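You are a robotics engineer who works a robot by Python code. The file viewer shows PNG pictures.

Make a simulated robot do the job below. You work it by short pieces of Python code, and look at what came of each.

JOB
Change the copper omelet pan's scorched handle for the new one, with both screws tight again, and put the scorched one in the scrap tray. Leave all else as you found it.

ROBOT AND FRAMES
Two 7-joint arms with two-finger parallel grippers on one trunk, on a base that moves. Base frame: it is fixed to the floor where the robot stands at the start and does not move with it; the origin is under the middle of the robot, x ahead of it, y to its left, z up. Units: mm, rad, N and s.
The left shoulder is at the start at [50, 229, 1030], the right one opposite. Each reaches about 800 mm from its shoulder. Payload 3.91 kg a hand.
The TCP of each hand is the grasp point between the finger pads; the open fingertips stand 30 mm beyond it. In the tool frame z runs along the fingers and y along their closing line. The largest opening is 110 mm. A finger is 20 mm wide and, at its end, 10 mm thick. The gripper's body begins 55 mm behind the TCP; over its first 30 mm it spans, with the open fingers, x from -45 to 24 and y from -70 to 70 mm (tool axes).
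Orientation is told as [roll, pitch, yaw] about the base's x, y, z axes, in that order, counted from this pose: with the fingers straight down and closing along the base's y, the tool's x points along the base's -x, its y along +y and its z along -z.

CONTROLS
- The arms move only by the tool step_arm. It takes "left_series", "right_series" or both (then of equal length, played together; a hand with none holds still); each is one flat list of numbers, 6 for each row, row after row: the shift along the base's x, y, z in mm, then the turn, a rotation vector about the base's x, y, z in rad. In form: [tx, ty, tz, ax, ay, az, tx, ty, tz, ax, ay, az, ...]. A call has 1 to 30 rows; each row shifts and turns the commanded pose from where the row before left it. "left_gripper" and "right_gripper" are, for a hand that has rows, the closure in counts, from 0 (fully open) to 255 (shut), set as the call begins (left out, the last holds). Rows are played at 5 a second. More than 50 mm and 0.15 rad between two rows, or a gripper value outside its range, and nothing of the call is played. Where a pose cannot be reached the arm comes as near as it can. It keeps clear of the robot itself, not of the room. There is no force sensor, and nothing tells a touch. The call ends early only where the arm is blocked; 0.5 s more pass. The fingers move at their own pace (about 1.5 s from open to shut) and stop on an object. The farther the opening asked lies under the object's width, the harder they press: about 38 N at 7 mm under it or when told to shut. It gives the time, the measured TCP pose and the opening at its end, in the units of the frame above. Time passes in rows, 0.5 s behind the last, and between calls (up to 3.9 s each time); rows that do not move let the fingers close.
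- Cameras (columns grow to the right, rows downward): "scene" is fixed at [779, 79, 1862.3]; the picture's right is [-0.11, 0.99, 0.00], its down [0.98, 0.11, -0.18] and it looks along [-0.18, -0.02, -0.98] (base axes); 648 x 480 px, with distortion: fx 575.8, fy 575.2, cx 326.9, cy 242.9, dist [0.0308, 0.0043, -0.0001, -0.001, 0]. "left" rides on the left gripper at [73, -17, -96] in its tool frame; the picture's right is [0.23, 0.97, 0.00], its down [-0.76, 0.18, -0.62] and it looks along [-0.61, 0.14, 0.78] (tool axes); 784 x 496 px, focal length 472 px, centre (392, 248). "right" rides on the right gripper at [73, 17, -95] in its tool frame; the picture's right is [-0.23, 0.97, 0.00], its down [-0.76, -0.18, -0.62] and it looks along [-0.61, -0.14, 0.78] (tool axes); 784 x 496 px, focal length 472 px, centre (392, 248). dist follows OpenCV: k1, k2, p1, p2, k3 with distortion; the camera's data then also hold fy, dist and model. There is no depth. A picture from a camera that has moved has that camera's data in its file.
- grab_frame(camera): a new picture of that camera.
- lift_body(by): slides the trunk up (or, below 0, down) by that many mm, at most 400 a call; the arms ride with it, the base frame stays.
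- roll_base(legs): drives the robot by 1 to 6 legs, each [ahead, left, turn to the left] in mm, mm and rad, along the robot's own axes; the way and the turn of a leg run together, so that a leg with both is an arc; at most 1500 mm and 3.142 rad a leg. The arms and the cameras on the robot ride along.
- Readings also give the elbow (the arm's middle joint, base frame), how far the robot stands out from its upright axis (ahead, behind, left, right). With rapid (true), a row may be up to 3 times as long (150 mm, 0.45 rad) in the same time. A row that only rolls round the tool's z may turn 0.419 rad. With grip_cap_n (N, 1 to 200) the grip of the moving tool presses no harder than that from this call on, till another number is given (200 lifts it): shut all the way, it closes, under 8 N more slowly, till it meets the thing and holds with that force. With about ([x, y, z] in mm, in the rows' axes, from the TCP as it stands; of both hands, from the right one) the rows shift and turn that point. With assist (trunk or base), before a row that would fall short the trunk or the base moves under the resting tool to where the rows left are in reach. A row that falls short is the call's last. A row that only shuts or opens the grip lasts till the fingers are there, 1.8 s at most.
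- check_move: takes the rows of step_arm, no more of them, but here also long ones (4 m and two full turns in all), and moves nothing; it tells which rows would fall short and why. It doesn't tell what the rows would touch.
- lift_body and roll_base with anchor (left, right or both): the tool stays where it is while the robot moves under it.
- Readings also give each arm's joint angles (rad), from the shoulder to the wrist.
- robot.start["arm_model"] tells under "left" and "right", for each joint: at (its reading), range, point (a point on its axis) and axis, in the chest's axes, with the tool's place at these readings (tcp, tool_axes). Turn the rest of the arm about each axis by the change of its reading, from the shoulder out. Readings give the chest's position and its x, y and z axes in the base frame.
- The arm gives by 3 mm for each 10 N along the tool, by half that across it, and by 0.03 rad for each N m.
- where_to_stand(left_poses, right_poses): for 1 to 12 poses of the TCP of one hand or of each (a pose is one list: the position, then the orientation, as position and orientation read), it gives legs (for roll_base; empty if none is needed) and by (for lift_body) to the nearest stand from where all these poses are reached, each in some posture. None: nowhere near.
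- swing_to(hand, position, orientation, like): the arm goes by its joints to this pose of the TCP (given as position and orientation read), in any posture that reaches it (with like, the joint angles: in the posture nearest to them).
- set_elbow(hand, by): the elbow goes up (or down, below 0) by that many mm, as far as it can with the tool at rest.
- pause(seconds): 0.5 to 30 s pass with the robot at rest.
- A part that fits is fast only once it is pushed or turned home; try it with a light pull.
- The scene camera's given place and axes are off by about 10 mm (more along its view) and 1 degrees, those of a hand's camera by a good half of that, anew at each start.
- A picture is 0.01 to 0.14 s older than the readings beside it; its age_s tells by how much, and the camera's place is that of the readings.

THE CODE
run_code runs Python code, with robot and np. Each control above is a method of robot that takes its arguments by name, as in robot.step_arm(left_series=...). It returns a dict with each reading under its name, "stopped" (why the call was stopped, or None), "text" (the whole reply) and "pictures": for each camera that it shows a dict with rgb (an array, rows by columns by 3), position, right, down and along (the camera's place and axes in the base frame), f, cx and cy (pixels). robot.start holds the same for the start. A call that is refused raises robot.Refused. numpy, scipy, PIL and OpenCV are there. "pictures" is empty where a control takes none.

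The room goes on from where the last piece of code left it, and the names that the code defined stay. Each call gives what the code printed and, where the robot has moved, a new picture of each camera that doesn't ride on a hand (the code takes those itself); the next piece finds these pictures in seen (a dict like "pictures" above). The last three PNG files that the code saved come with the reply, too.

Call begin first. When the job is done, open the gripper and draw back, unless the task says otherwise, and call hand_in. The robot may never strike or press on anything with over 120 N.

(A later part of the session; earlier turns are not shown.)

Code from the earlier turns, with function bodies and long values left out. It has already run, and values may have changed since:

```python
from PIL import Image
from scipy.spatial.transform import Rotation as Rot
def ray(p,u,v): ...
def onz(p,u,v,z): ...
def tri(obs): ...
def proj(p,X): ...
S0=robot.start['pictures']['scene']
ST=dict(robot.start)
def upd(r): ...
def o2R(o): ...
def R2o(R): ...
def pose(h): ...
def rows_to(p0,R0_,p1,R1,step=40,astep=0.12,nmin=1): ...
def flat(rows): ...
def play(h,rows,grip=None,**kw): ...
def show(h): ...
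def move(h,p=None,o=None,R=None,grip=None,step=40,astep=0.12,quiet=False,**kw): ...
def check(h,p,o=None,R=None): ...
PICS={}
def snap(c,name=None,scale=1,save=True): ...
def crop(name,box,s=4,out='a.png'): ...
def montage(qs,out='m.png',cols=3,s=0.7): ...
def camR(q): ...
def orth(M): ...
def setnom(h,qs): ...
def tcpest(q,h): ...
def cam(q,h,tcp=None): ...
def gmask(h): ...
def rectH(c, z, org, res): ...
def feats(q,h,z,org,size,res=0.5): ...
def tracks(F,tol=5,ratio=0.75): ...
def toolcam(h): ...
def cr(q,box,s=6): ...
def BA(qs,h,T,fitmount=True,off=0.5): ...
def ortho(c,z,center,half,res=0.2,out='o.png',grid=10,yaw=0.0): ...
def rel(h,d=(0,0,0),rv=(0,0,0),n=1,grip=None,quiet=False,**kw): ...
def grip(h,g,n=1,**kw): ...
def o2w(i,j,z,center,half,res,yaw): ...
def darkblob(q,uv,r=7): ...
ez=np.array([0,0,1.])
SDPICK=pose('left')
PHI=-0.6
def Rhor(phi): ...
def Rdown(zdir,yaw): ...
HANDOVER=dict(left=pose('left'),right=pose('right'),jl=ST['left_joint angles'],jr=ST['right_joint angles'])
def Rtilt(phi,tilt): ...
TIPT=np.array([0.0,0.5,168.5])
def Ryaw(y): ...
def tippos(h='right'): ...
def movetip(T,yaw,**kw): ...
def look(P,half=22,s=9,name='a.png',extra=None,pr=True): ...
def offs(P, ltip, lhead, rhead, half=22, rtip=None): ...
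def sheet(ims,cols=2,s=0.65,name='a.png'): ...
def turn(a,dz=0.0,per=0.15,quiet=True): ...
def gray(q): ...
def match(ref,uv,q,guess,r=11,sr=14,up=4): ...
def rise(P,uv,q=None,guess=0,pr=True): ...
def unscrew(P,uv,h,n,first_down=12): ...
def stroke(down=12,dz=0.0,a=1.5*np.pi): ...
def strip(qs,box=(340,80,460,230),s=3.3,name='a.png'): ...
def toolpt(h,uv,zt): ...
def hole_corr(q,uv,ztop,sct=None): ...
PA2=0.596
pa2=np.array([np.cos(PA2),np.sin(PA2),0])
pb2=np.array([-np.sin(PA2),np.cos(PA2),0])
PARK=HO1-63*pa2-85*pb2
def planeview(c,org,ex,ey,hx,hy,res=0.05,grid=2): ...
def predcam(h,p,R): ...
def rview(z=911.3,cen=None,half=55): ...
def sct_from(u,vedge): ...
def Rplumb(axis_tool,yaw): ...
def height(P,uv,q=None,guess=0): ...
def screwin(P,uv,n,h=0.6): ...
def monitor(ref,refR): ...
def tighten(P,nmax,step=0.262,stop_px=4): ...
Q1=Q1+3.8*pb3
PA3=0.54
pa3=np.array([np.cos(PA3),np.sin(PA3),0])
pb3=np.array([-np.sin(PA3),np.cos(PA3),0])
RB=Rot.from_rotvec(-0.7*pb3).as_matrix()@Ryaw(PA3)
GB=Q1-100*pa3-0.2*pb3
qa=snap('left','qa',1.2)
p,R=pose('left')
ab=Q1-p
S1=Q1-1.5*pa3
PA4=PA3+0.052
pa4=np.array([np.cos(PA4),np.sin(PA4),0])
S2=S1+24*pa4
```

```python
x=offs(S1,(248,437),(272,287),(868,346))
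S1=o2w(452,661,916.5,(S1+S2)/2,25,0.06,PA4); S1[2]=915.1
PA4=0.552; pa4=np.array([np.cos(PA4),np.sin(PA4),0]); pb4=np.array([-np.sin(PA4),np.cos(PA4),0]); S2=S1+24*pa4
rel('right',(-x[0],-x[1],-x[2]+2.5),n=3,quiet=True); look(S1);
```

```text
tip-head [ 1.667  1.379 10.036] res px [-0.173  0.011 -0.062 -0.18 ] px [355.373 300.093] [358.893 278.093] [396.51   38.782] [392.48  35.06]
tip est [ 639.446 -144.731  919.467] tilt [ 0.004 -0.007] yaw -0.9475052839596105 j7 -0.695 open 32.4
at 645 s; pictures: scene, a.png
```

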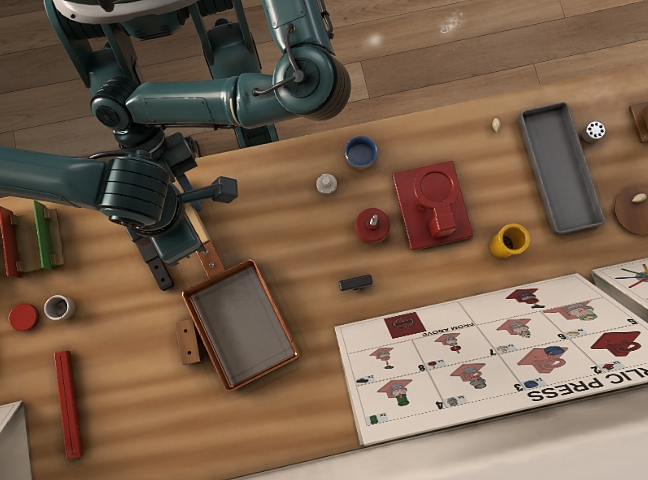

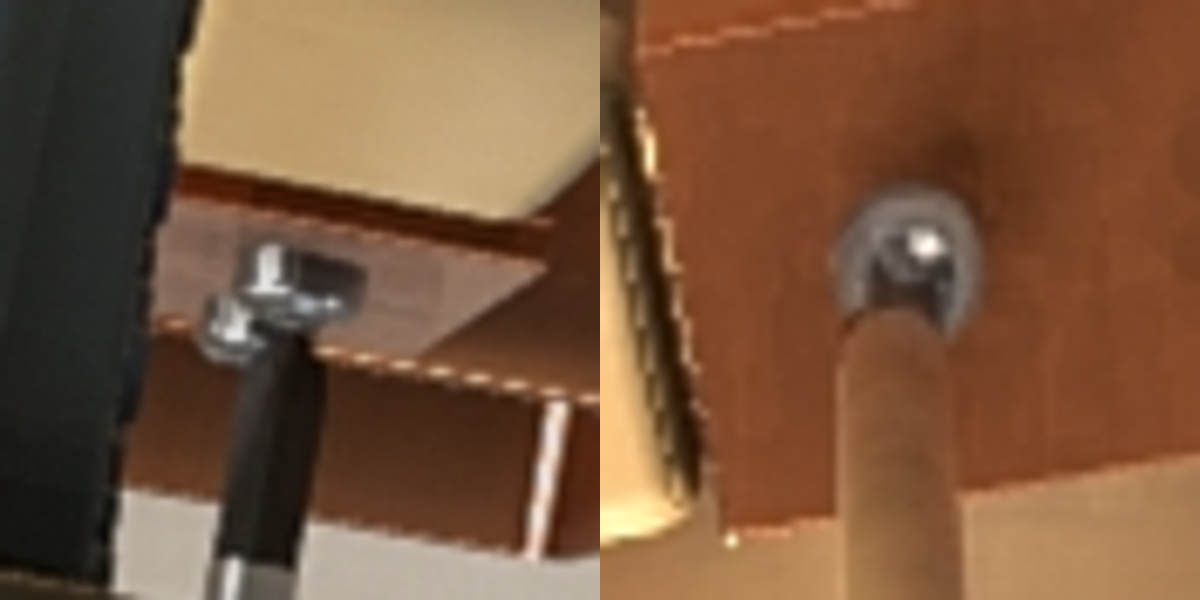

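```python
rel('right',0.9*pa4-1.5*ez,n=2,quiet=True)
rel('right',(0,0,-8),n=4,quiet=True)
def panangle(q):
    # direction of the socket's right edge seen from the right camera, by the two heads
    return None
def firm(P,nmax,step=0.06,k0=0):
    global FREF
    if k0==0:
        look(P,name=None); FREF=(PICS['ql'],PICS['qr'],R2o(tcpest(PICS['qr'],'right')[1])[2],ST['right_joint angles'])
    ref,refR,y0,j0=FREF; ims=[]
    for k in range(k0+1,k0+nmax+1):
        turn(-step,per=0.03); im=look(P,name=None,pr=False); ims.append(im)
        p,R=tcpest(PICS['qr'],'right'); lag=(R2o(R)[2]-(y0-k*step)+np.pi)%(2*np.pi)-np.pi
        hh,_=match(refR,(377,220),PICS['qr'],(377,220),r=22,sr=20); hh=hh-(377,220)
        u=proj(cam(ref,'left'),P+13*ez); b,_=match(ref,u,PICS['ql'],u,r=9,sr=8); b=b-u
        cc,_=match(ref,(397,290),PICS['ql'],(397,290),r=12,sr=12); cc=cc-(397,290)
        print(k,'z %.1f lag %.3f'%((p+R@TIPT)[2],lag),'bit',b,'pan',cc,'slip',hh,'open',ST['right_opening'],'Lyaw',ST['left_orientation'][2],ST['left_position'])
        if lag>0.03 or np.linalg.norm(hh)>2.5 or (b-cc)[1]>2 or np.linalg.norm(cc)>5: break
    sheet(ims[-6:],cols=2,s=0.55); return k
k=firm(S1,8)
```

```text
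tip est [ 641.195 -144.1    914.313] tilt [ 0.009 -0.004] yaw -0.9474669365993633 j7 -0.689 open 32.4
1 z 914.4 lag 0.001 bit [0.25 0.  ] pan [0. 0.] slip [0. 0.] open 32.4 Lyaw 0.58 [558.1, -200.2, 915.7]
2 z 914.7 lag 0.001 bit [0. 0.] pan [0. 0.] slip [0. 0.] open 32.4 Lyaw 0.58 [558.1, -200.2, 915.7]
3 z 914.2 lag 0.016 bit [0. 0.] pan [-0.25  0.  ] slip [0. 0.] open 32.4 Lyaw 0.578 [557.8, -200.0, 915.7]
4 z 914.9 lag 0.048 bit [0.25 0.25] pan [-1.5  0. ] slip [-0.25  0.25] open 32.5 Lyaw 0.569 [556.7, -200.4, 915.4]
at 650 s; pictures: scene, a.png
```

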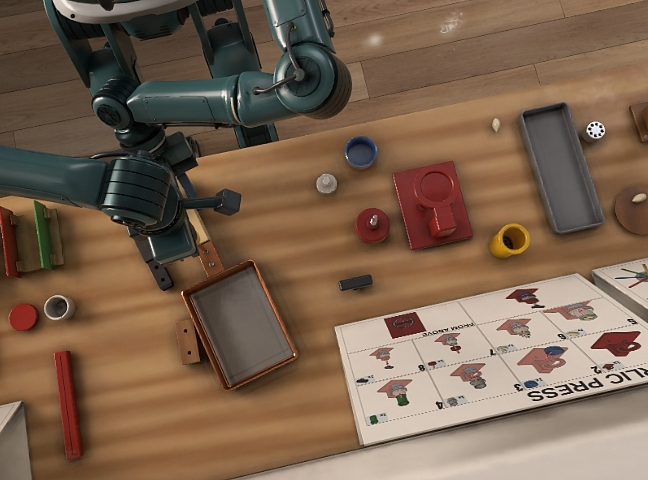

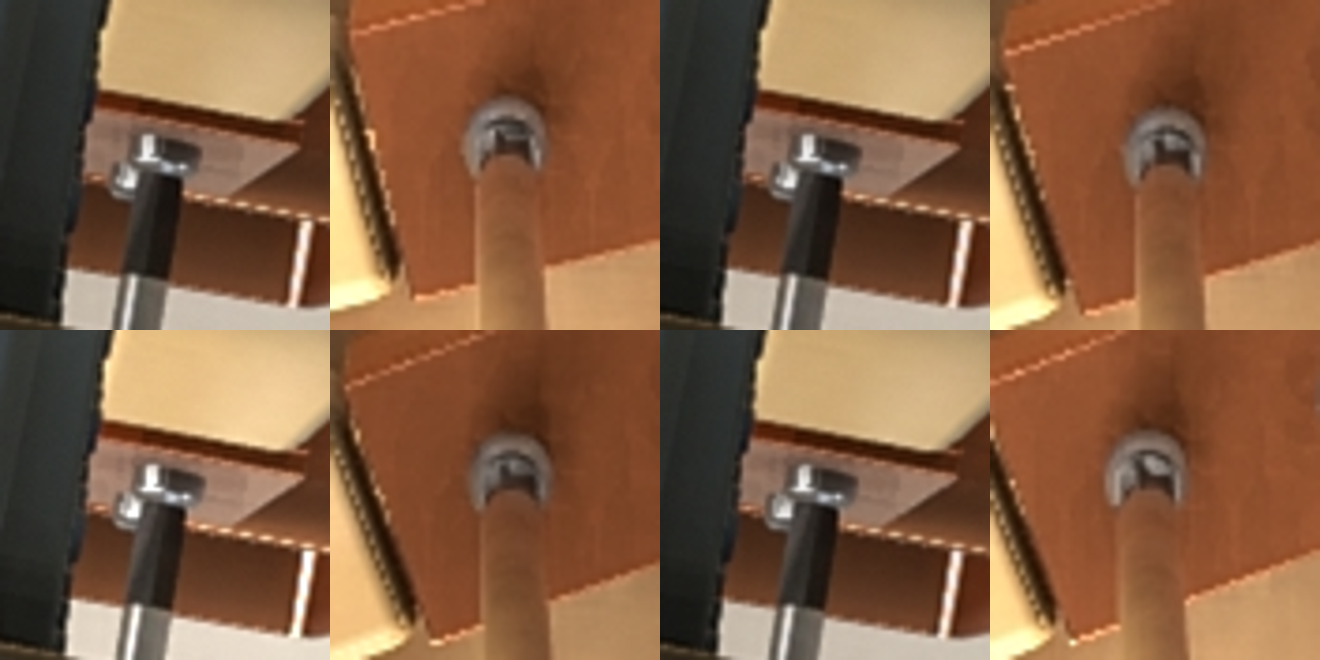

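```python
turn(0.12,per=0.06); rel('right',(0,0,18),n=4,quiet=True)
rel('right',24*pa4,n=2,quiet=True)
y=R2o(pose('right')[1])[2]; turn(0.68-y,per=0.3)
look(S2);
ortho(cam(PICS['qr'],'right'),916.5,(S1+S2)/2,25,0.06,'o.png',yaw=PA4,grid=5);
```

```text
tip est [ 661.523 -130.738  929.186] tilt [0.007 0.003] yaw 0.6811270429557457 j7 -2.412 open 32.2
at 654 s; pictures: scene, a.png, o.png
```

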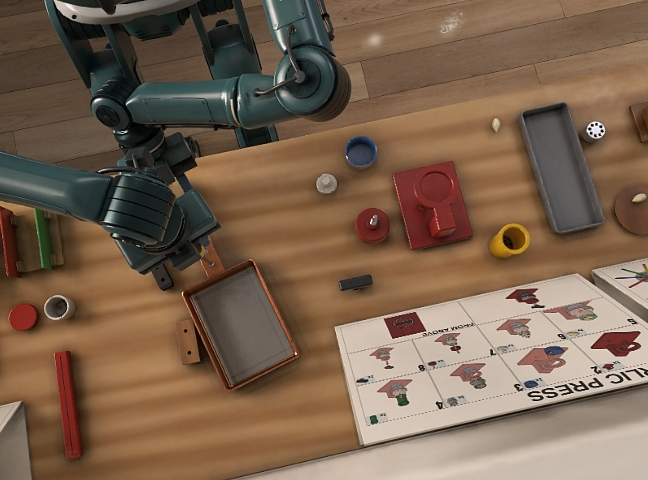

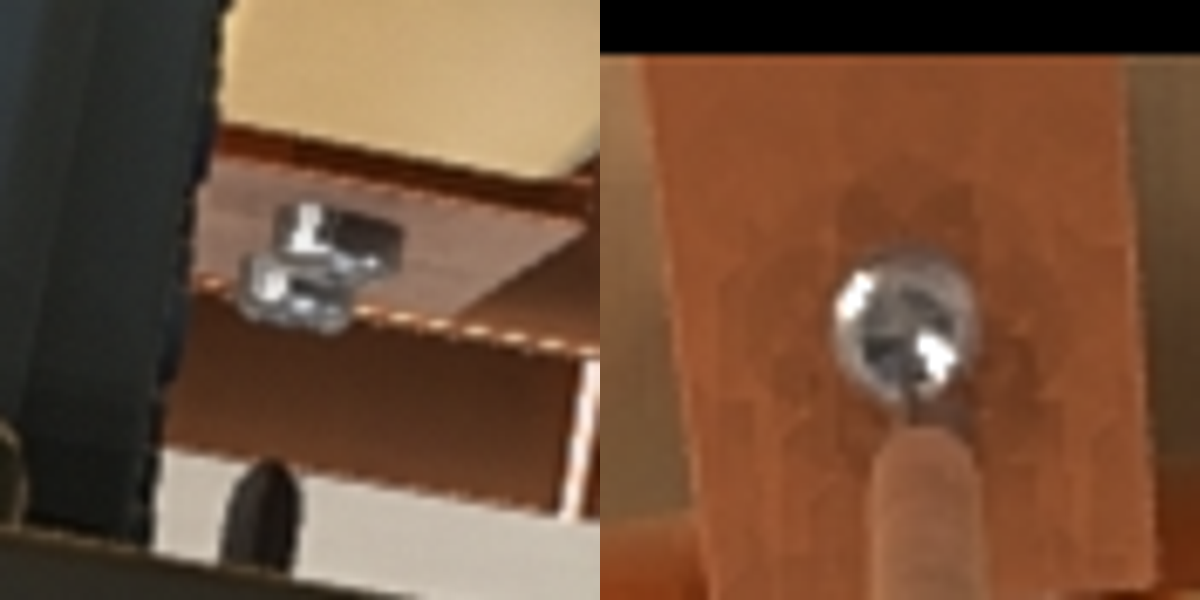

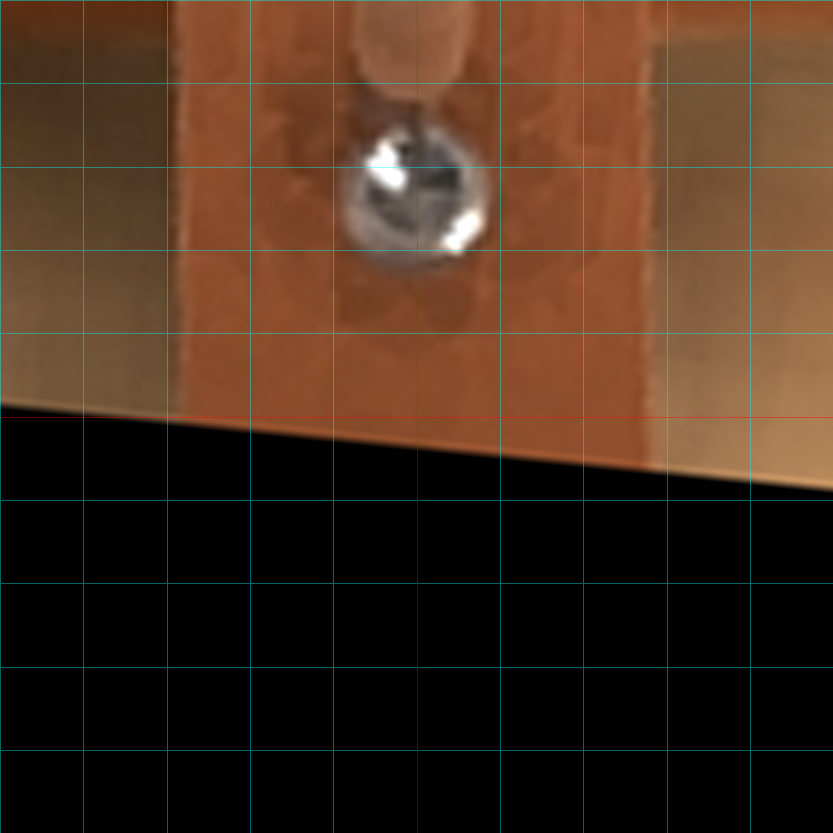

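```python
x=offs(S2,(275,459),(296,312),(906,333))
rel('right',(-x[0],-x[1],-x[2]+2.5),n=3,quiet=True); look(S2);
```

```text
tip-head [ 1.043  1.71  10.779] res px [ 0.704  0.094 -0.763  0.148] px [349.333 307.32 ] [352.413 285.76 ] [396.51   38.782] [393.66  30.63]
tip est [ 659.976 -132.1    919.791] tilt [0.006 0.003] yaw 0.6815273177232073 j7 -2.403 open 32.2
at 655 s; pictures: scene, a.png
```

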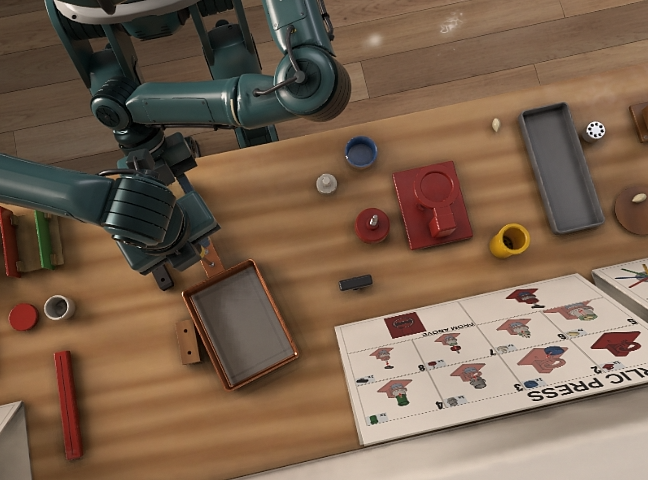

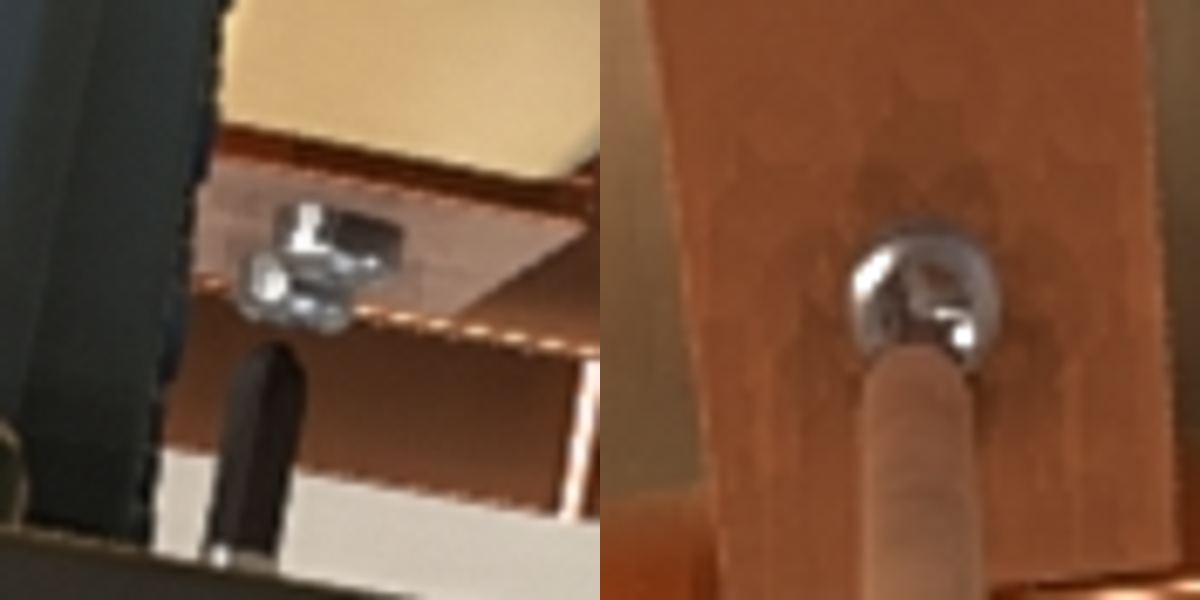

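```python
rel('right',0.7*pb4-1.5*ez,n=2,quiet=True)
rel('right',(0,0,-8),n=4,quiet=True)
def firm2(P,steps,lim=0.03):
    look(P,name=None); ref,refR=PICS['ql'],PICS['qr']; y0=R2o(tcpest(refR,'right')[1])[2]; ims=[]; tot=0
    for s in steps:
        turn(-s,dz=-0.127*s,per=0.05); tot+=s; ims.append(look(P,name=None,pr=False))
        p,R=tcpest(PICS['qr'],'right'); lag=(R2o(R)[2]-(y0-tot)+np.pi)%(2*np.pi)-np.pi
        hh,_=match(refR,(377,220),PICS['qr'],(377,220),r=22,sr=20); hh=hh-(377,220)
        cc,_=match(ref,(397,290),PICS['ql'],(397,290),r=12,sr=12); cc=cc-(397,290)
        print('%.2f z %.1f lag %.3f'%(tot,(p+R@TIPT)[2],lag),'pan',cc,'slip',hh,'Lyaw',ST['left_orientation'][2])
        if lag>lim or np.linalg.norm(hh)>2.5 or np.linalg.norm(cc)>5: break
    sheet(ims[-4:],cols=2,s=0.55); return tot
tot=firm2(S2,[0.1]*20+[0.05]*45)
```

```text
tip est [ 659.315 -132.755  915.246] tilt [0.008 0.002] yaw 0.6809055929532234 j7 -2.398 open 32.2
0.10 z 914.6 lag 0.000 pan [0. 0.] slip [0. 0.] Lyaw 0.581
0.20 z 915.2 lag 0.010 pan [0. 0.] slip [0. 0.] Lyaw 0.581
0.30 z 914.6 lag 0.004 pan [0. 0.] slip [0. 0.] Lyaw 0.581
0.40 z 914.7 lag 0.001 pan [0. 0.] slip [0. 0.] Lyaw 0.581
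0.50 z 914.9 lag 0.002 pan [0. 0.] slip [0. 0.] Lyaw 0.581
0.60 z 914.9 lag 0.003 pan [0. 0.] slip [0.25 0.  ] Lyaw 0.581
0.70 z 914.7 lag 0.001 pan [0. 0.] slip [0.25 0.  ] Lyaw 0.581
0.80 z 914.7 lag 0.001 pan [0. 0.] slip [0.   0.25] Lyaw 0.581
0.90 z 915.1 lag 0.006 pan [0. 0.] slip [0.   0.25] Lyaw 0.581
1.00 z 915.0 lag 0.005 pan [0. 0.] slip [0.   0.25] Lyaw 0.581
1.10 z 914.8 lag 0.004 pan [0. 0.] slip [0.   0.25] Lyaw 0.581
1.20 z 915.1 lag 0.003 pan [0. 0.] slip [0.   0.25] Lyaw 0.581
1.30 z 915.2 lag 0.006 pan [0. 0.] slip [0.   0.25] Lyaw 0.581
1.40 z 915.1 lag 0.008 pan [0. 0.] slip [0.   0.25] Lyaw 0.581
1.50 z 915.0 lag 0.006 pan [-0.25  0.  ] slip [0.   0.25] Lyaw 0.581
1.60 z 915.2 lag 0.006 pan [0. 0.] slip [0.25 0.  ] Lyaw 0.581
1.70 z 915.4 lag 0.003 pan [-0.25  0.  ] slip [0.25 0.  ] Lyaw 0.581
1.80 z 915.2 lag 0.009 pan [-0.25  0.  ] slip [0.25 0.  ] Lyaw 0.581
1.90 z 914.3 lag 0.006 pan [-0.25  0.  ] slip [0.25 0.  ] Lyaw 0.581
2.00 z 915.0 lag 0.005 pan [-0.25  0.  ] slip [0.25 0.  ] Lyaw 0.581
2.05 z 914.9 lag 0.011 pan [-0.25  0.  ] slip [0.25 0.  ] Lyaw 0.581
2.10 z 914.6 lag 0.008 pan [-0.25  0.  ] slip [0.25 0.  ] Lyaw 0.581
2.15 z 914.3 lag 0.006 pan [-0.25  0.  ] slip [0.25 0.25] Lyaw 0.581
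2.20 z 914.7 lag 0.005 pan [-0.25  0.  ] slip [0.25 0.25] Lyaw 0.581
2.25 z 914.9 lag 0.010 pan [-0.25  0.  ] slip [0.   0.25] Lyaw 0.581
2.30 z 915.5 lag 0.005 pan [-0.25  0.  ] slip [0.   0.25] Lyaw 0.581
2.35 z 915.0 lag 0.010 pan [-0.25  0.  ] slip [0.   0.25] Lyaw 0.581
2.40 z 914.6 lag 0.007 pan [-0.25  0.  ] slip [0.25 0.25] Lyaw 0.583
2.45 z 914.0 lag 0.001 pan [-0.25  0.  ] slip [0.25 0.25] Lyaw 0.583
2.50 z 915.0 lag 0.007 pan [-0.25  0.  ] slip [0.25 0.25] Lyaw 0.583
2.55 z 914.8 lag 0.003 pan [-0.25  0.  ] slip [0.25 0.25] Lyaw 0.583
2.60 z 914.8 lag 0.007 pan [-0.25  0.  ] slip [0.25 0.25] Lyaw 0.583
2.65 z 914.7 lag 0.006 pan [-0.25  0.  ] slip [0.25 0.25] Lyaw 0.583
2.70 z 915.8 lag 0.012 pan [-0.25  0.  ] slip [0.5  0.25] Lyaw 0.583
2.75 z 915.1 lag 0.010 pan [-0.25  0.  ] slip [0.5  0.25] Lyaw 0.583
2.80 z 914.1 lag 0.006 pan [-0.25  0.  ] slip [0.5  0.25] Lyaw 0.583
2.85 z 914.7 lag 0.009 pan [-0.25  0.  ] slip [0.5  0.25] Lyaw 0.583
2.90 z 914.6 lag 0.008 pan [0. 0.] slip [0.5  0.25] Lyaw 0.583
2.95 z 914.7 lag 0.012 pan [-0.25  0.  ] slip [0.75 0.  ] Lyaw 0.583
3.00 z 914.6 lag 0.014 pan [-0.25  0.  ] slip [0.5  0.25] Lyaw 0.583
3.05 z 914.7 lag 0.015 pan [-0.25  0.  ] slip [0.5  0.25] Lyaw 0.583
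3.10 z 914.7 lag 0.017 pan [-0.25  0.  ] slip [0.5  0.25] Lyaw 0.583
3.15 z 914.5 lag 0.015 pan [-0.25  0.  ] slip [0.5  0.25] Lyaw 0.583
3.20 z 915.2 lag 0.021 pan [-0.25  0.  ] slip [0.5  0.25] Lyaw 0.583
3.25 z 915.0 lag 0.018 pan [-0.25  0.  ] slip [0.5  0.25] Lyaw 0.583
3.30 z 914.8 lag 0.020 pan [-0.25  0.  ] slip [0.5  0.25] Lyaw 0.583
3.35 z 915.0 lag 0.020 pan [-0.25  0.  ] slip [0.5  0.25] Lyaw 0.583
3.40 z 914.9 lag 0.026 pan [-0.5  0. ] slip [0.25 0.5 ] Lyaw 0.582
3.45 z 914.7 lag 0.058 pan [-1.  0.] slip [0.25 1.  ] Lyaw 0.573
at 689 s; pictures: scene, a.png
```

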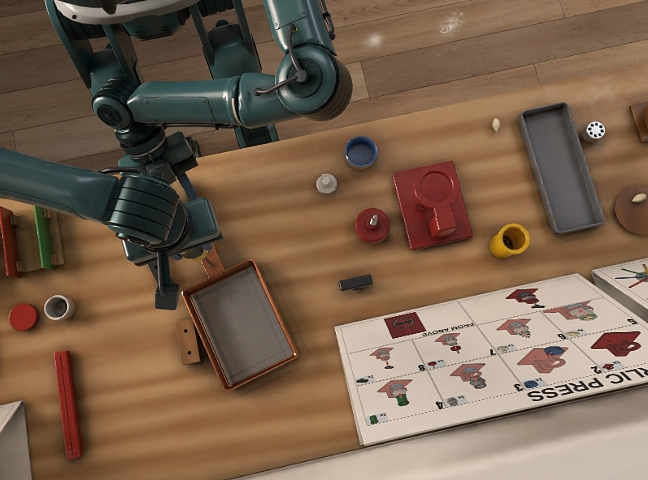

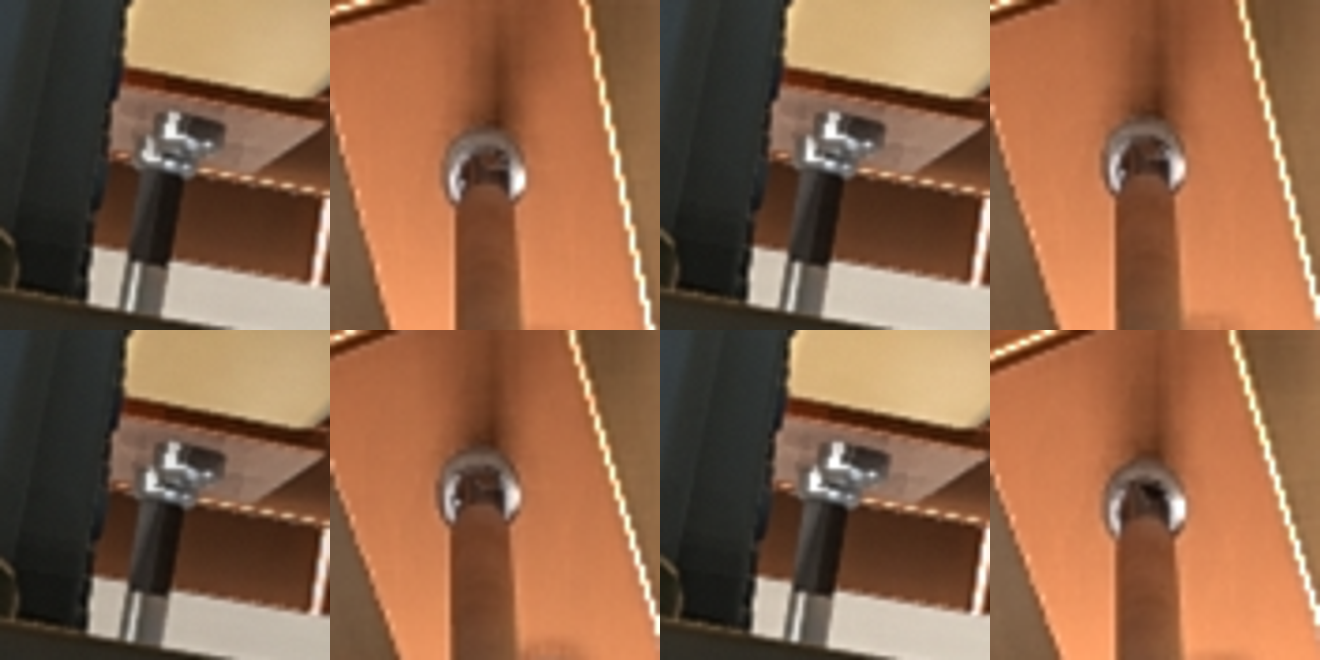

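```python
turn(0.11,per=0.055); rel('right',(0,0,20),n=4,quiet=True); rel('right',(0,0,50),n=2,quiet=True)
move('right',[720,-330,1180],[0,0,-1.5])
qa=snap('left','qa',save=False); Sa=snap('scene','Sa',save=False)
p,R=pose('left'); ab=S1-p; ab[2]=0
rel('left',-4*pa4,(0,0,0.03),n=6,about=[float(x) for x in ab])
qb=snap('left','qb',save=False); Sb=snap('scene','Sb',save=False)
strip([qa,qb],box=(320,235,420,315),s=7,name='b.png')
Image.fromarray(np.hstack([cr(x,(140,190,320,400),3) for x in (S0,Sa,Sb)])).save('a.png')
```

```text
right [720.2, -332.2, 1180.1] [0.005, 0.001, -1.496] open 32.2 j [1.934, 0.569, -1.567, 1.405, -1.3, 1.81, -0.445] elb [595.8, -594.0, 1294.4] t 694.5
left [555.6, -203.6, 915.3] [0.004, -0.697, 0.609] open 27.3 j [1.496, 0.096, -1.965, 1.976, -2.351, 1.684, -0.866] elb [448.3, 6.9, 1160.7] t 696.1
at 696 s; pictures: scene, b.png, a.png
```

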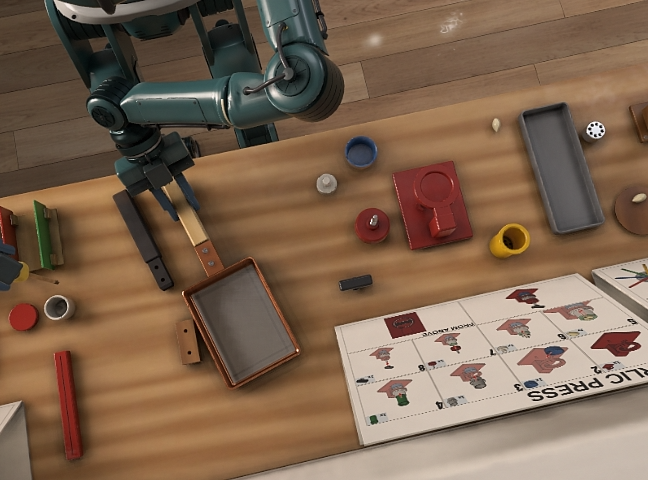

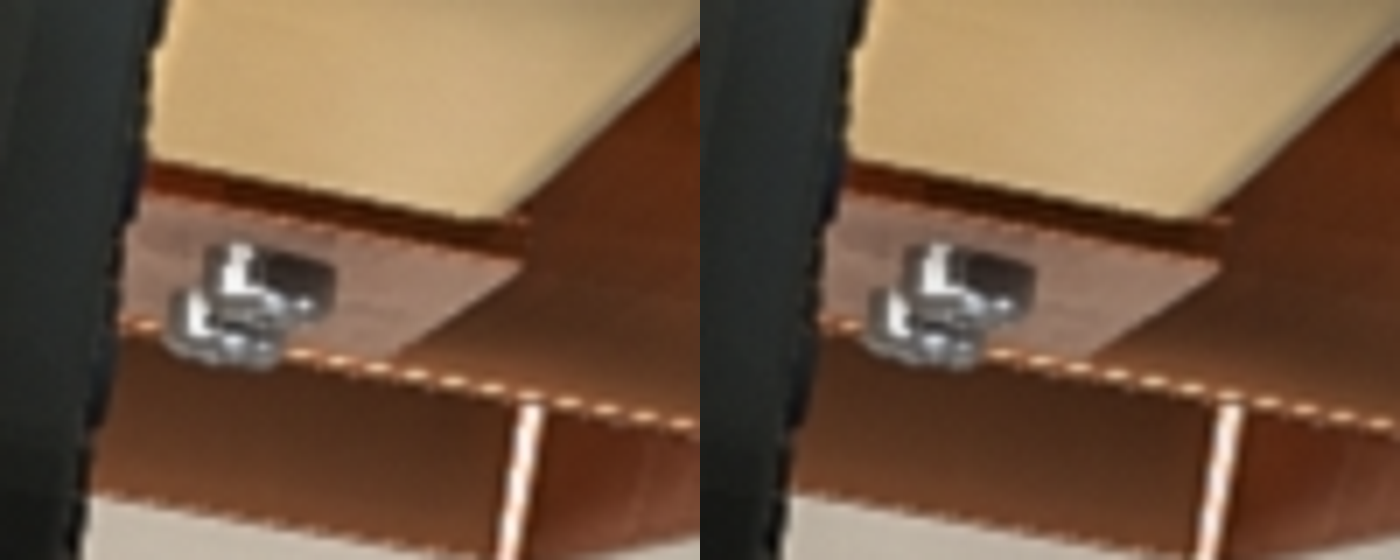

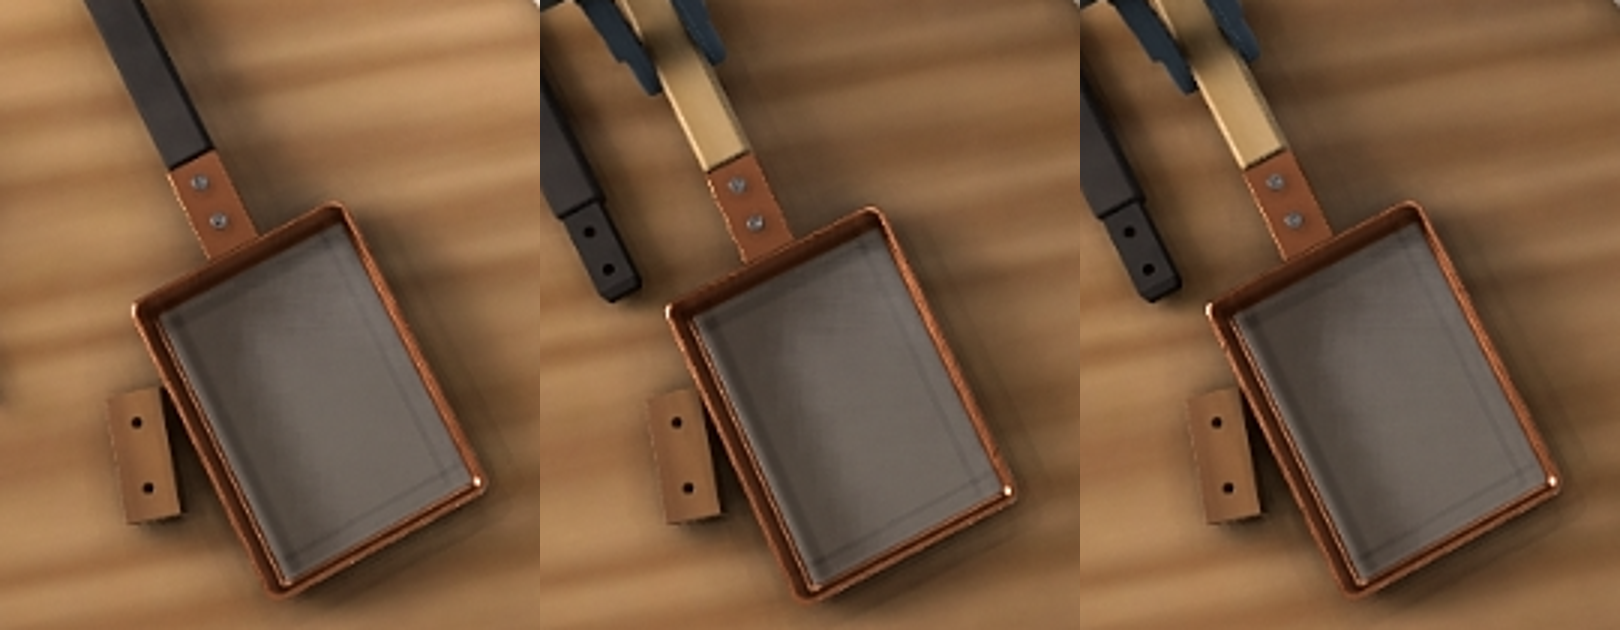

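```python
grip('left',140,n=2)
rel('left',(0,0,80),n=4,quiet=True)
move('right',[640,-520,1190],[0,0,-0.5],quiet=True)
move('left',[625,-255,1010],[0,0,PA2],step=25)
qa=snap('left','qa',save=False)
ortho(cam(qa,'left'),899,PARK,90,0.2,'o.png',yaw=PA2,grid=10)
# tray from earlier left-camera views
cA,cB=cam(PICS['L1'],'left'),cam(PICS['L6'],'left')
print(tri([(cB,437/1.2,168/1.2),(S0,1299/2.5,281/2.5)]),tri([(cB,553/1.2,198/1.2),(S0,1417/2.5,256/2.5)]))
print(tri([(cA,360/1.5,75/1.5),(S0,1384/2.5,585/2.5)]),tri([(cA,453/1.5,156/1.5),(S0,1511/2.5,555/2.5)]))
```

```text
left [554.8, -203.5, 914.1] [0.004, -0.697, 0.626] open 49.1 j [1.491, 0.091, -1.962, 1.969, -2.342, 1.696, -0.853] elb [447.7, 6.9, 1163.5] t 697.0
left [624.1, -255.3, 1011.1] [-0.003, 0.005, 0.59] open 49.1 j [1.564, 0.047, -1.546, 1.412, -1.578, 1.592, -1.517] elb [452.9, -5.0, 1194.7] t 702.3
(array([335.309, 366.929, 902.394]), [2.3, 2.3]) (array([308.613, 445.56 , 901.983]), [4.6, 4.6])
(array([545.319, 438.864, 896.552]), [1.9, 1.9]) (array([517.183, 516.084, 904.452]), [4.9, 4.9])
at 702 s; pictures: scene, o.png
```

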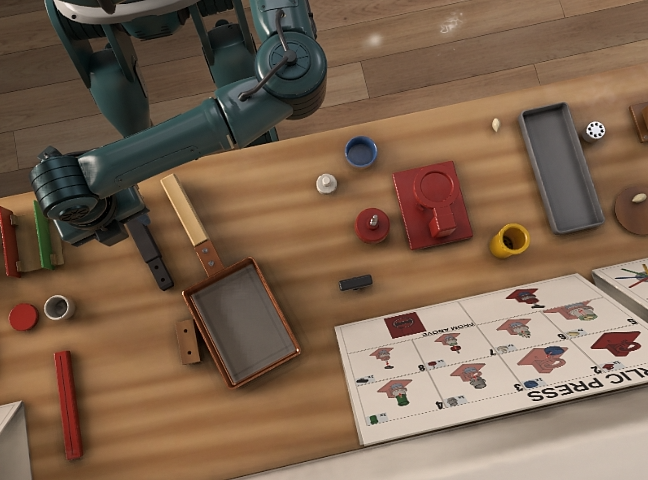

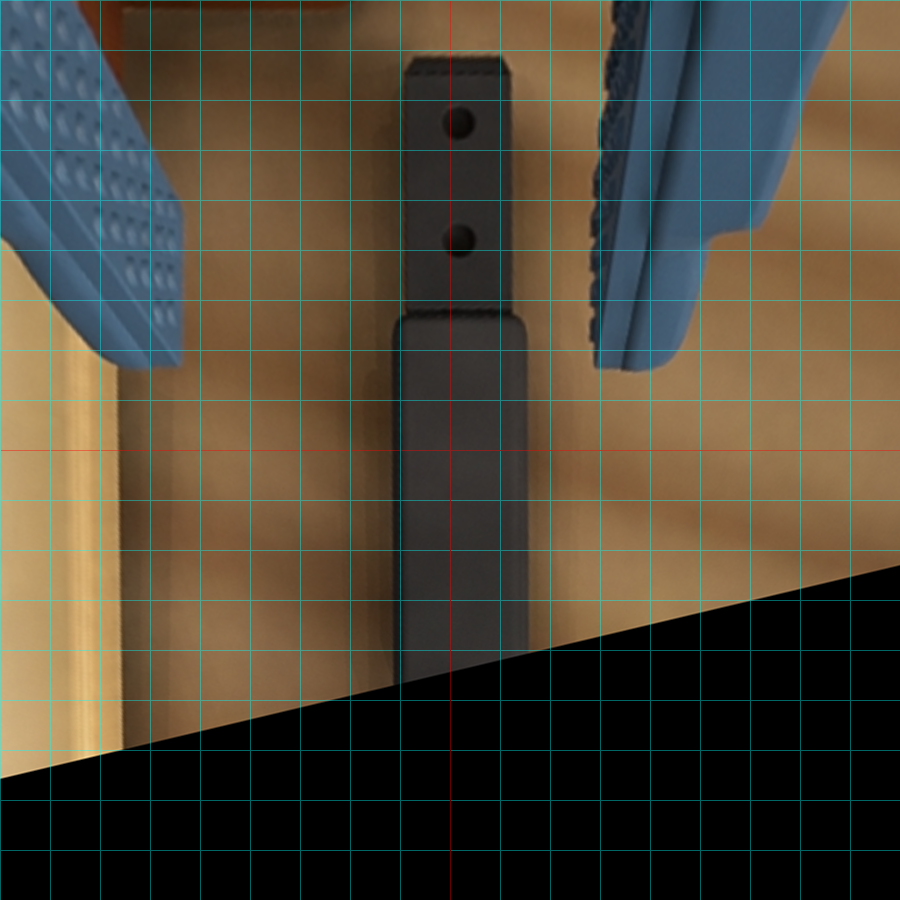

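```python
GO=PARK-13*pa2-2.1*pb2; GO[2]=914
move('left',GO+[0,0,35],[0,0,PA2],step=25,quiet=True)
p,R=tcpest(snap('left','qa',save=False),'left'); rel('left',GO-p,n=4)
grip('left',255,grip_cap_n=30); grip('left',255)
rel('left',(0,0,60),n=3,quiet=True); qa=snap('left','qa',1)
move('left',[560,-130,1100],[0,0,0.33])
r=upd(robot.roll_base(legs=[[0,400,0]])); print(r['stopped'],ST['robot x, y, heading']); show('left');show('right')
TC=np.array([426.6,442,0.])
move('left',[TC[0]-15,TC[1]-5,1060],[0,0,0.33],step=30)
T2=snap('left','T2',1.2)
```

```text
left [624.5, -258.0, 914.1] [0.007, -0.002, 0.592] open 49.1 j [1.415, 0.016, -1.669, 1.347, -1.703, 1.445, -1.531] elb [452.6, -15.6, 1145.2] t 704.5
left [624.1, -259.6, 913.8] [0.005, -0.002, 0.591] open 27.3 j [1.415, 0.016, -1.669, 1.351, -1.703, 1.445, -1.529] elb [452.6, -15.6, 1145.2] t 705.7
left [624.1, -259.6, 913.8] [0.005, -0.002, 0.591] open 27.3 j [1.415, 0.016, -1.669, 1.351, -1.703, 1.445, -1.529] elb [452.6, -15.6, 1145.2] t 706.0
left [560.2, -128.7, 1101.9] [0.001, 0.0, 0.338] open 27.3 j [1.696, 0.482, -1.417, 1.787, -1.415, 1.751, -1.806] elb [385.0, 112.0, 1233.4] t 708.6
None [57.1, 42.3, 0.333]
left [431.1, 248.3, 1102.7] [-0.001, 0.0, 0.339] open 27.3 j [1.695, 0.482, -1.417, 1.789, -1.417, 1.749, -1.806] elb [252.8, 484.6, 1232.4] t 712.7
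right [509.9, -143.6, 1188.4] [-0.005, -0.002, -0.496] open 32.2 j [2.037, 1.194, -1.506, 1.932, -1.215, 1.97, -1.497] elb [379.2, -386.8, 1255.0] t 712.7
left [409.8, 437.8, 1058.8] [0.0, -0.003, 0.328] open 27.3 j [1.583, 0.927, -1.421, 1.766, -1.534, 1.726, -2.304] elb [144.0, 564.2, 1199.6] t 714.9
at 715 s; pictures: scene, qa.png, T2.png
```

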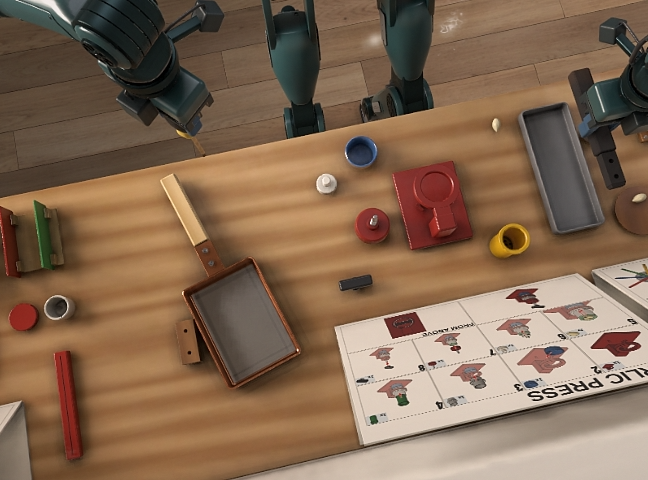

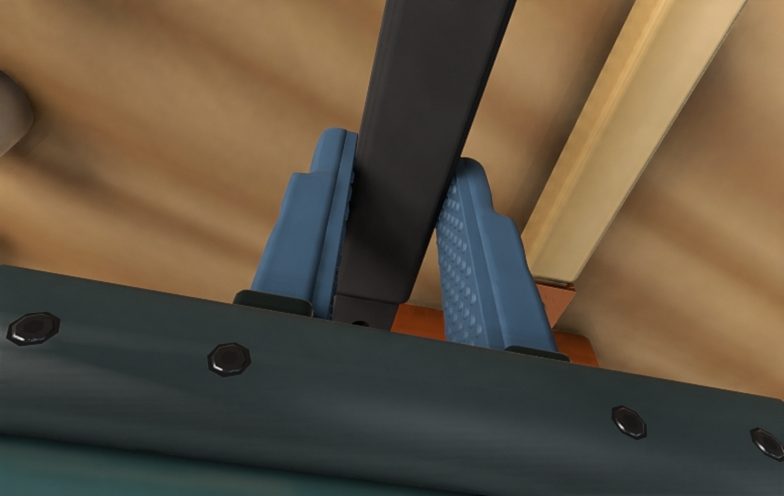

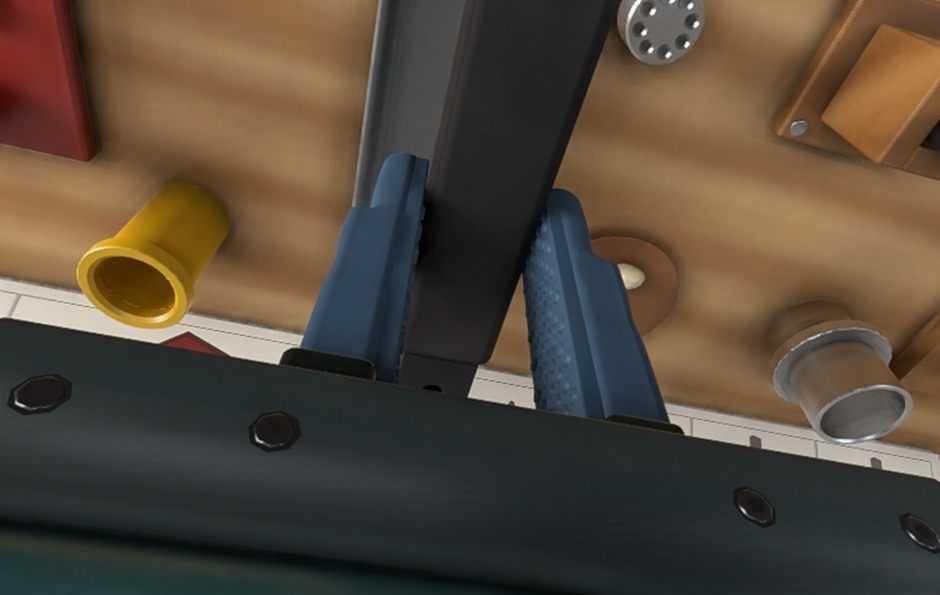

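```python
move('left',[440,345,1130],[0,0,0.2],step=30)
T3=snap('left','T3',save=False)
ws=[ortho(cam(x,'left'),902,TC,135,0.3,None,yaw=0.33,grid=10)[:,220:680] for x in (PICS['L6'],PICS['L1'],T3)]
Image.fromarray(np.hstack(ws)).save('o.png')
```

```text
left [440.9, 346.1, 1131.0] [-0.004, 0.0, 0.205] open 27.3 j [1.77, 0.667, -1.447, 1.686, -1.382, 1.792, -2.22] elb [206.7, 521.7, 1251.5] t 716.9
at 717 s; pictures: scene, o.png
```

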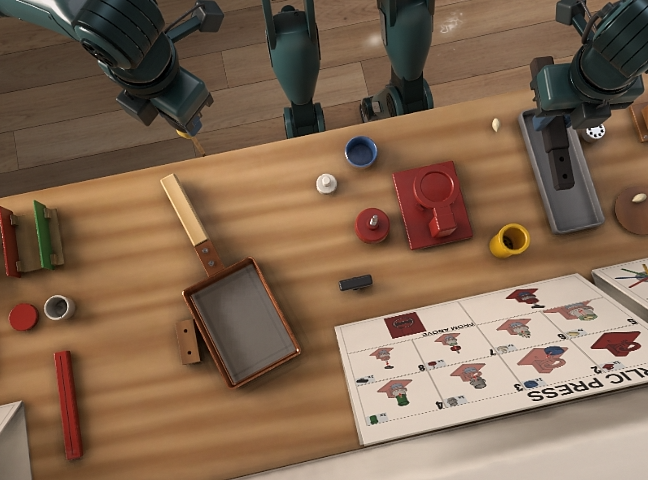

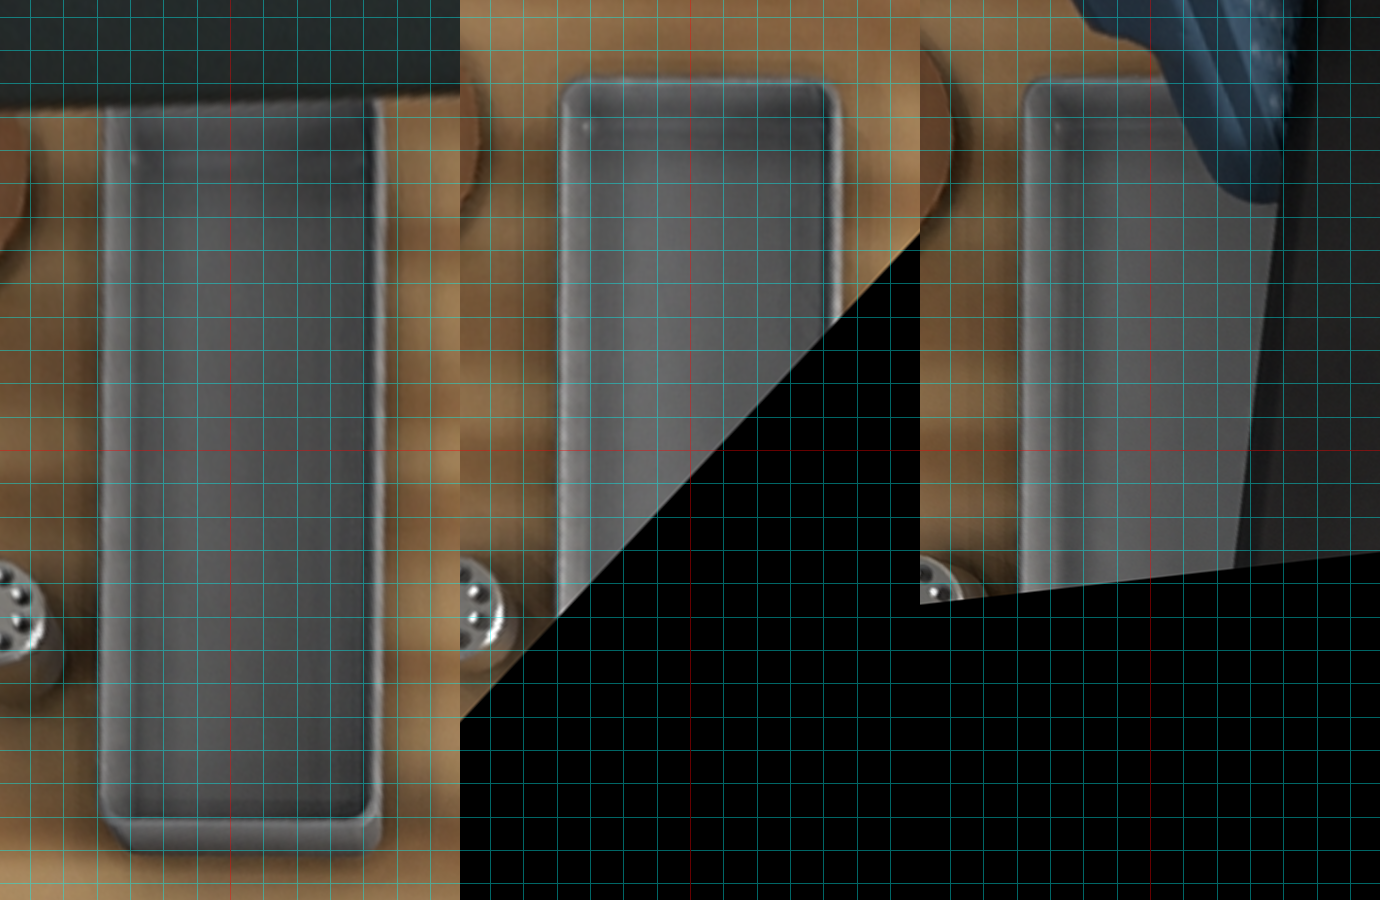

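```python
TG=TC-3.7*np.array([-np.sin(.33),np.cos(.33),0])
move('left',[TG[0],TG[1],1000],[0,0,0.325],step=30)
move('left',[TG[0],TG[1],945],[0,0,0.325],step=20)
move('left',[TG[0],TG[1],923],[0,0,0.325],step=8)
for i in range(4):
    rel('left',(0,0,-2),quiet=True); print(tcpest(snap('left','qa',save=False),'left')[0])
snap('left','qa',1);
```

```text
left [427.0, 437.2, 997.7] [0.005, 0.005, 0.324] open 27.3 j [1.532, 0.89, -1.545, 1.707, -1.597, 1.576, -2.332] elb [151.8, 559.5, 1187.7] t 718.7
left [426.7, 438.9, 946.7] [0.001, -0.007, 0.325] open 27.3 j [1.443, 0.883, -1.602, 1.689, -1.674, 1.45, -2.337] elb [153.9, 558.3, 1174.0] t 719.8
left [428.6, 439.4, 921.0] [-0.004, 0.005, 0.325] open 27.3 j [1.41, 0.869, -1.609, 1.66, -1.684, 1.419, -2.349] elb [155.5, 554.7, 1161.4] t 720.8
[429.335 438.015 920.322]
[429.226 438.826 918.321]
[429.305 438.786 918.193]
[429.879 438.979 918.364]
at 723 s; pictures: scene, qa.png
```

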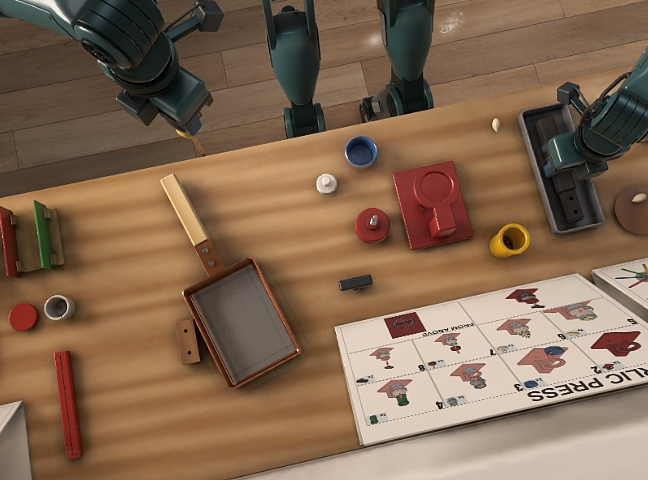

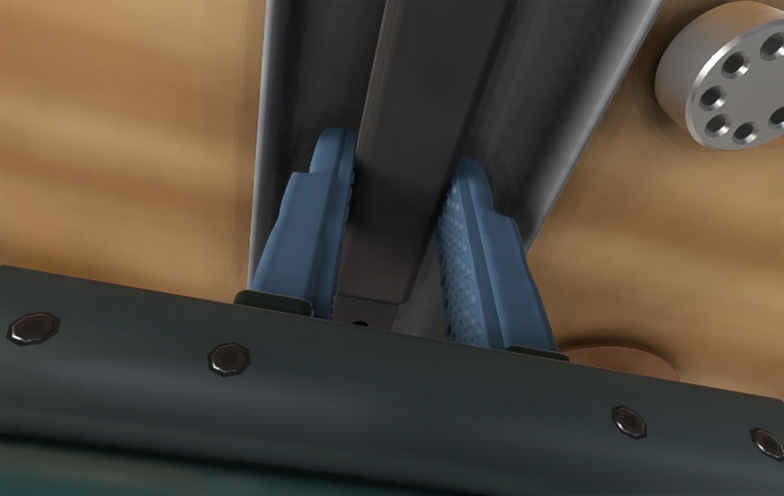

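```python
rel('left',(0,0,3),quiet=True)
grip('left',163,n=2)
rel('left',(0,0,160),n=5,quiet=True)
snap('left','T4',1)
move('left',[420,280,1130],[0,0,1.5],grip=110,quiet=True)
r=upd(robot.roll_base(legs=[[0,-400,0]])); print(r['stopped'],ST['robot x, y, heading']); show('left');show('right')
print(HANDOVER, SDPICK)
```

```text
left [429.3, 439.5, 915.8] [-0.004, 0.0, 0.324] open 40.0 j [1.4, 0.869, -1.613, 1.66, -1.696, 1.407, -2.346] elb [156.3, 553.5, 1154.5] t 723.8
None [182.0, -339.6, 0.332]
left [551.2, -97.6, 1131.0] [0.003, 0.001, 1.5] open 62.8 j [1.824, 0.572, -1.478, 1.792, -1.309, 1.747, -0.726] elb [355.2, 126.1, 1264.4] t 731.7
right [640.8, -522.4, 1188.7] [-0.005, -0.004, -0.494] open 32.2 j [2.03, 1.192, -1.496, 1.93, -1.215, 1.976, -1.496] elb [513.0, -762.1, 1255.2] t 731.7
{'left': (array([ 641.5, -269.8, 1060.3]), array([[ 0.003, -0.563,  0.826],
       [-0.002, -0.826, -0.563],
       [ 1.   , -0.   , -0.004]])), 'right': (array([ 655. , -278.1, 1110.6]), array([[-0.825,  0.563,  0.046],
       [ 0.562,  0.826, -0.03 ],
       [-0.055,  0.001, -0.998]])), 'jl': [0.487, 0.297, -0.876, 2.028, -2.854, 0.513, 0.305], 'jr': [2.15, 0.429, -2.007, 1.662, -1.107, 1.4, -1.14]} (array([ 667.3, -309.8,  911.4]), array([[-0.849, -0.528,  0.006],
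       [-0.528,  0.849,  0.002],
       [-0.006, -0.001, -1.   ]]))
at 732 s; pictures: scene, T4.png
```

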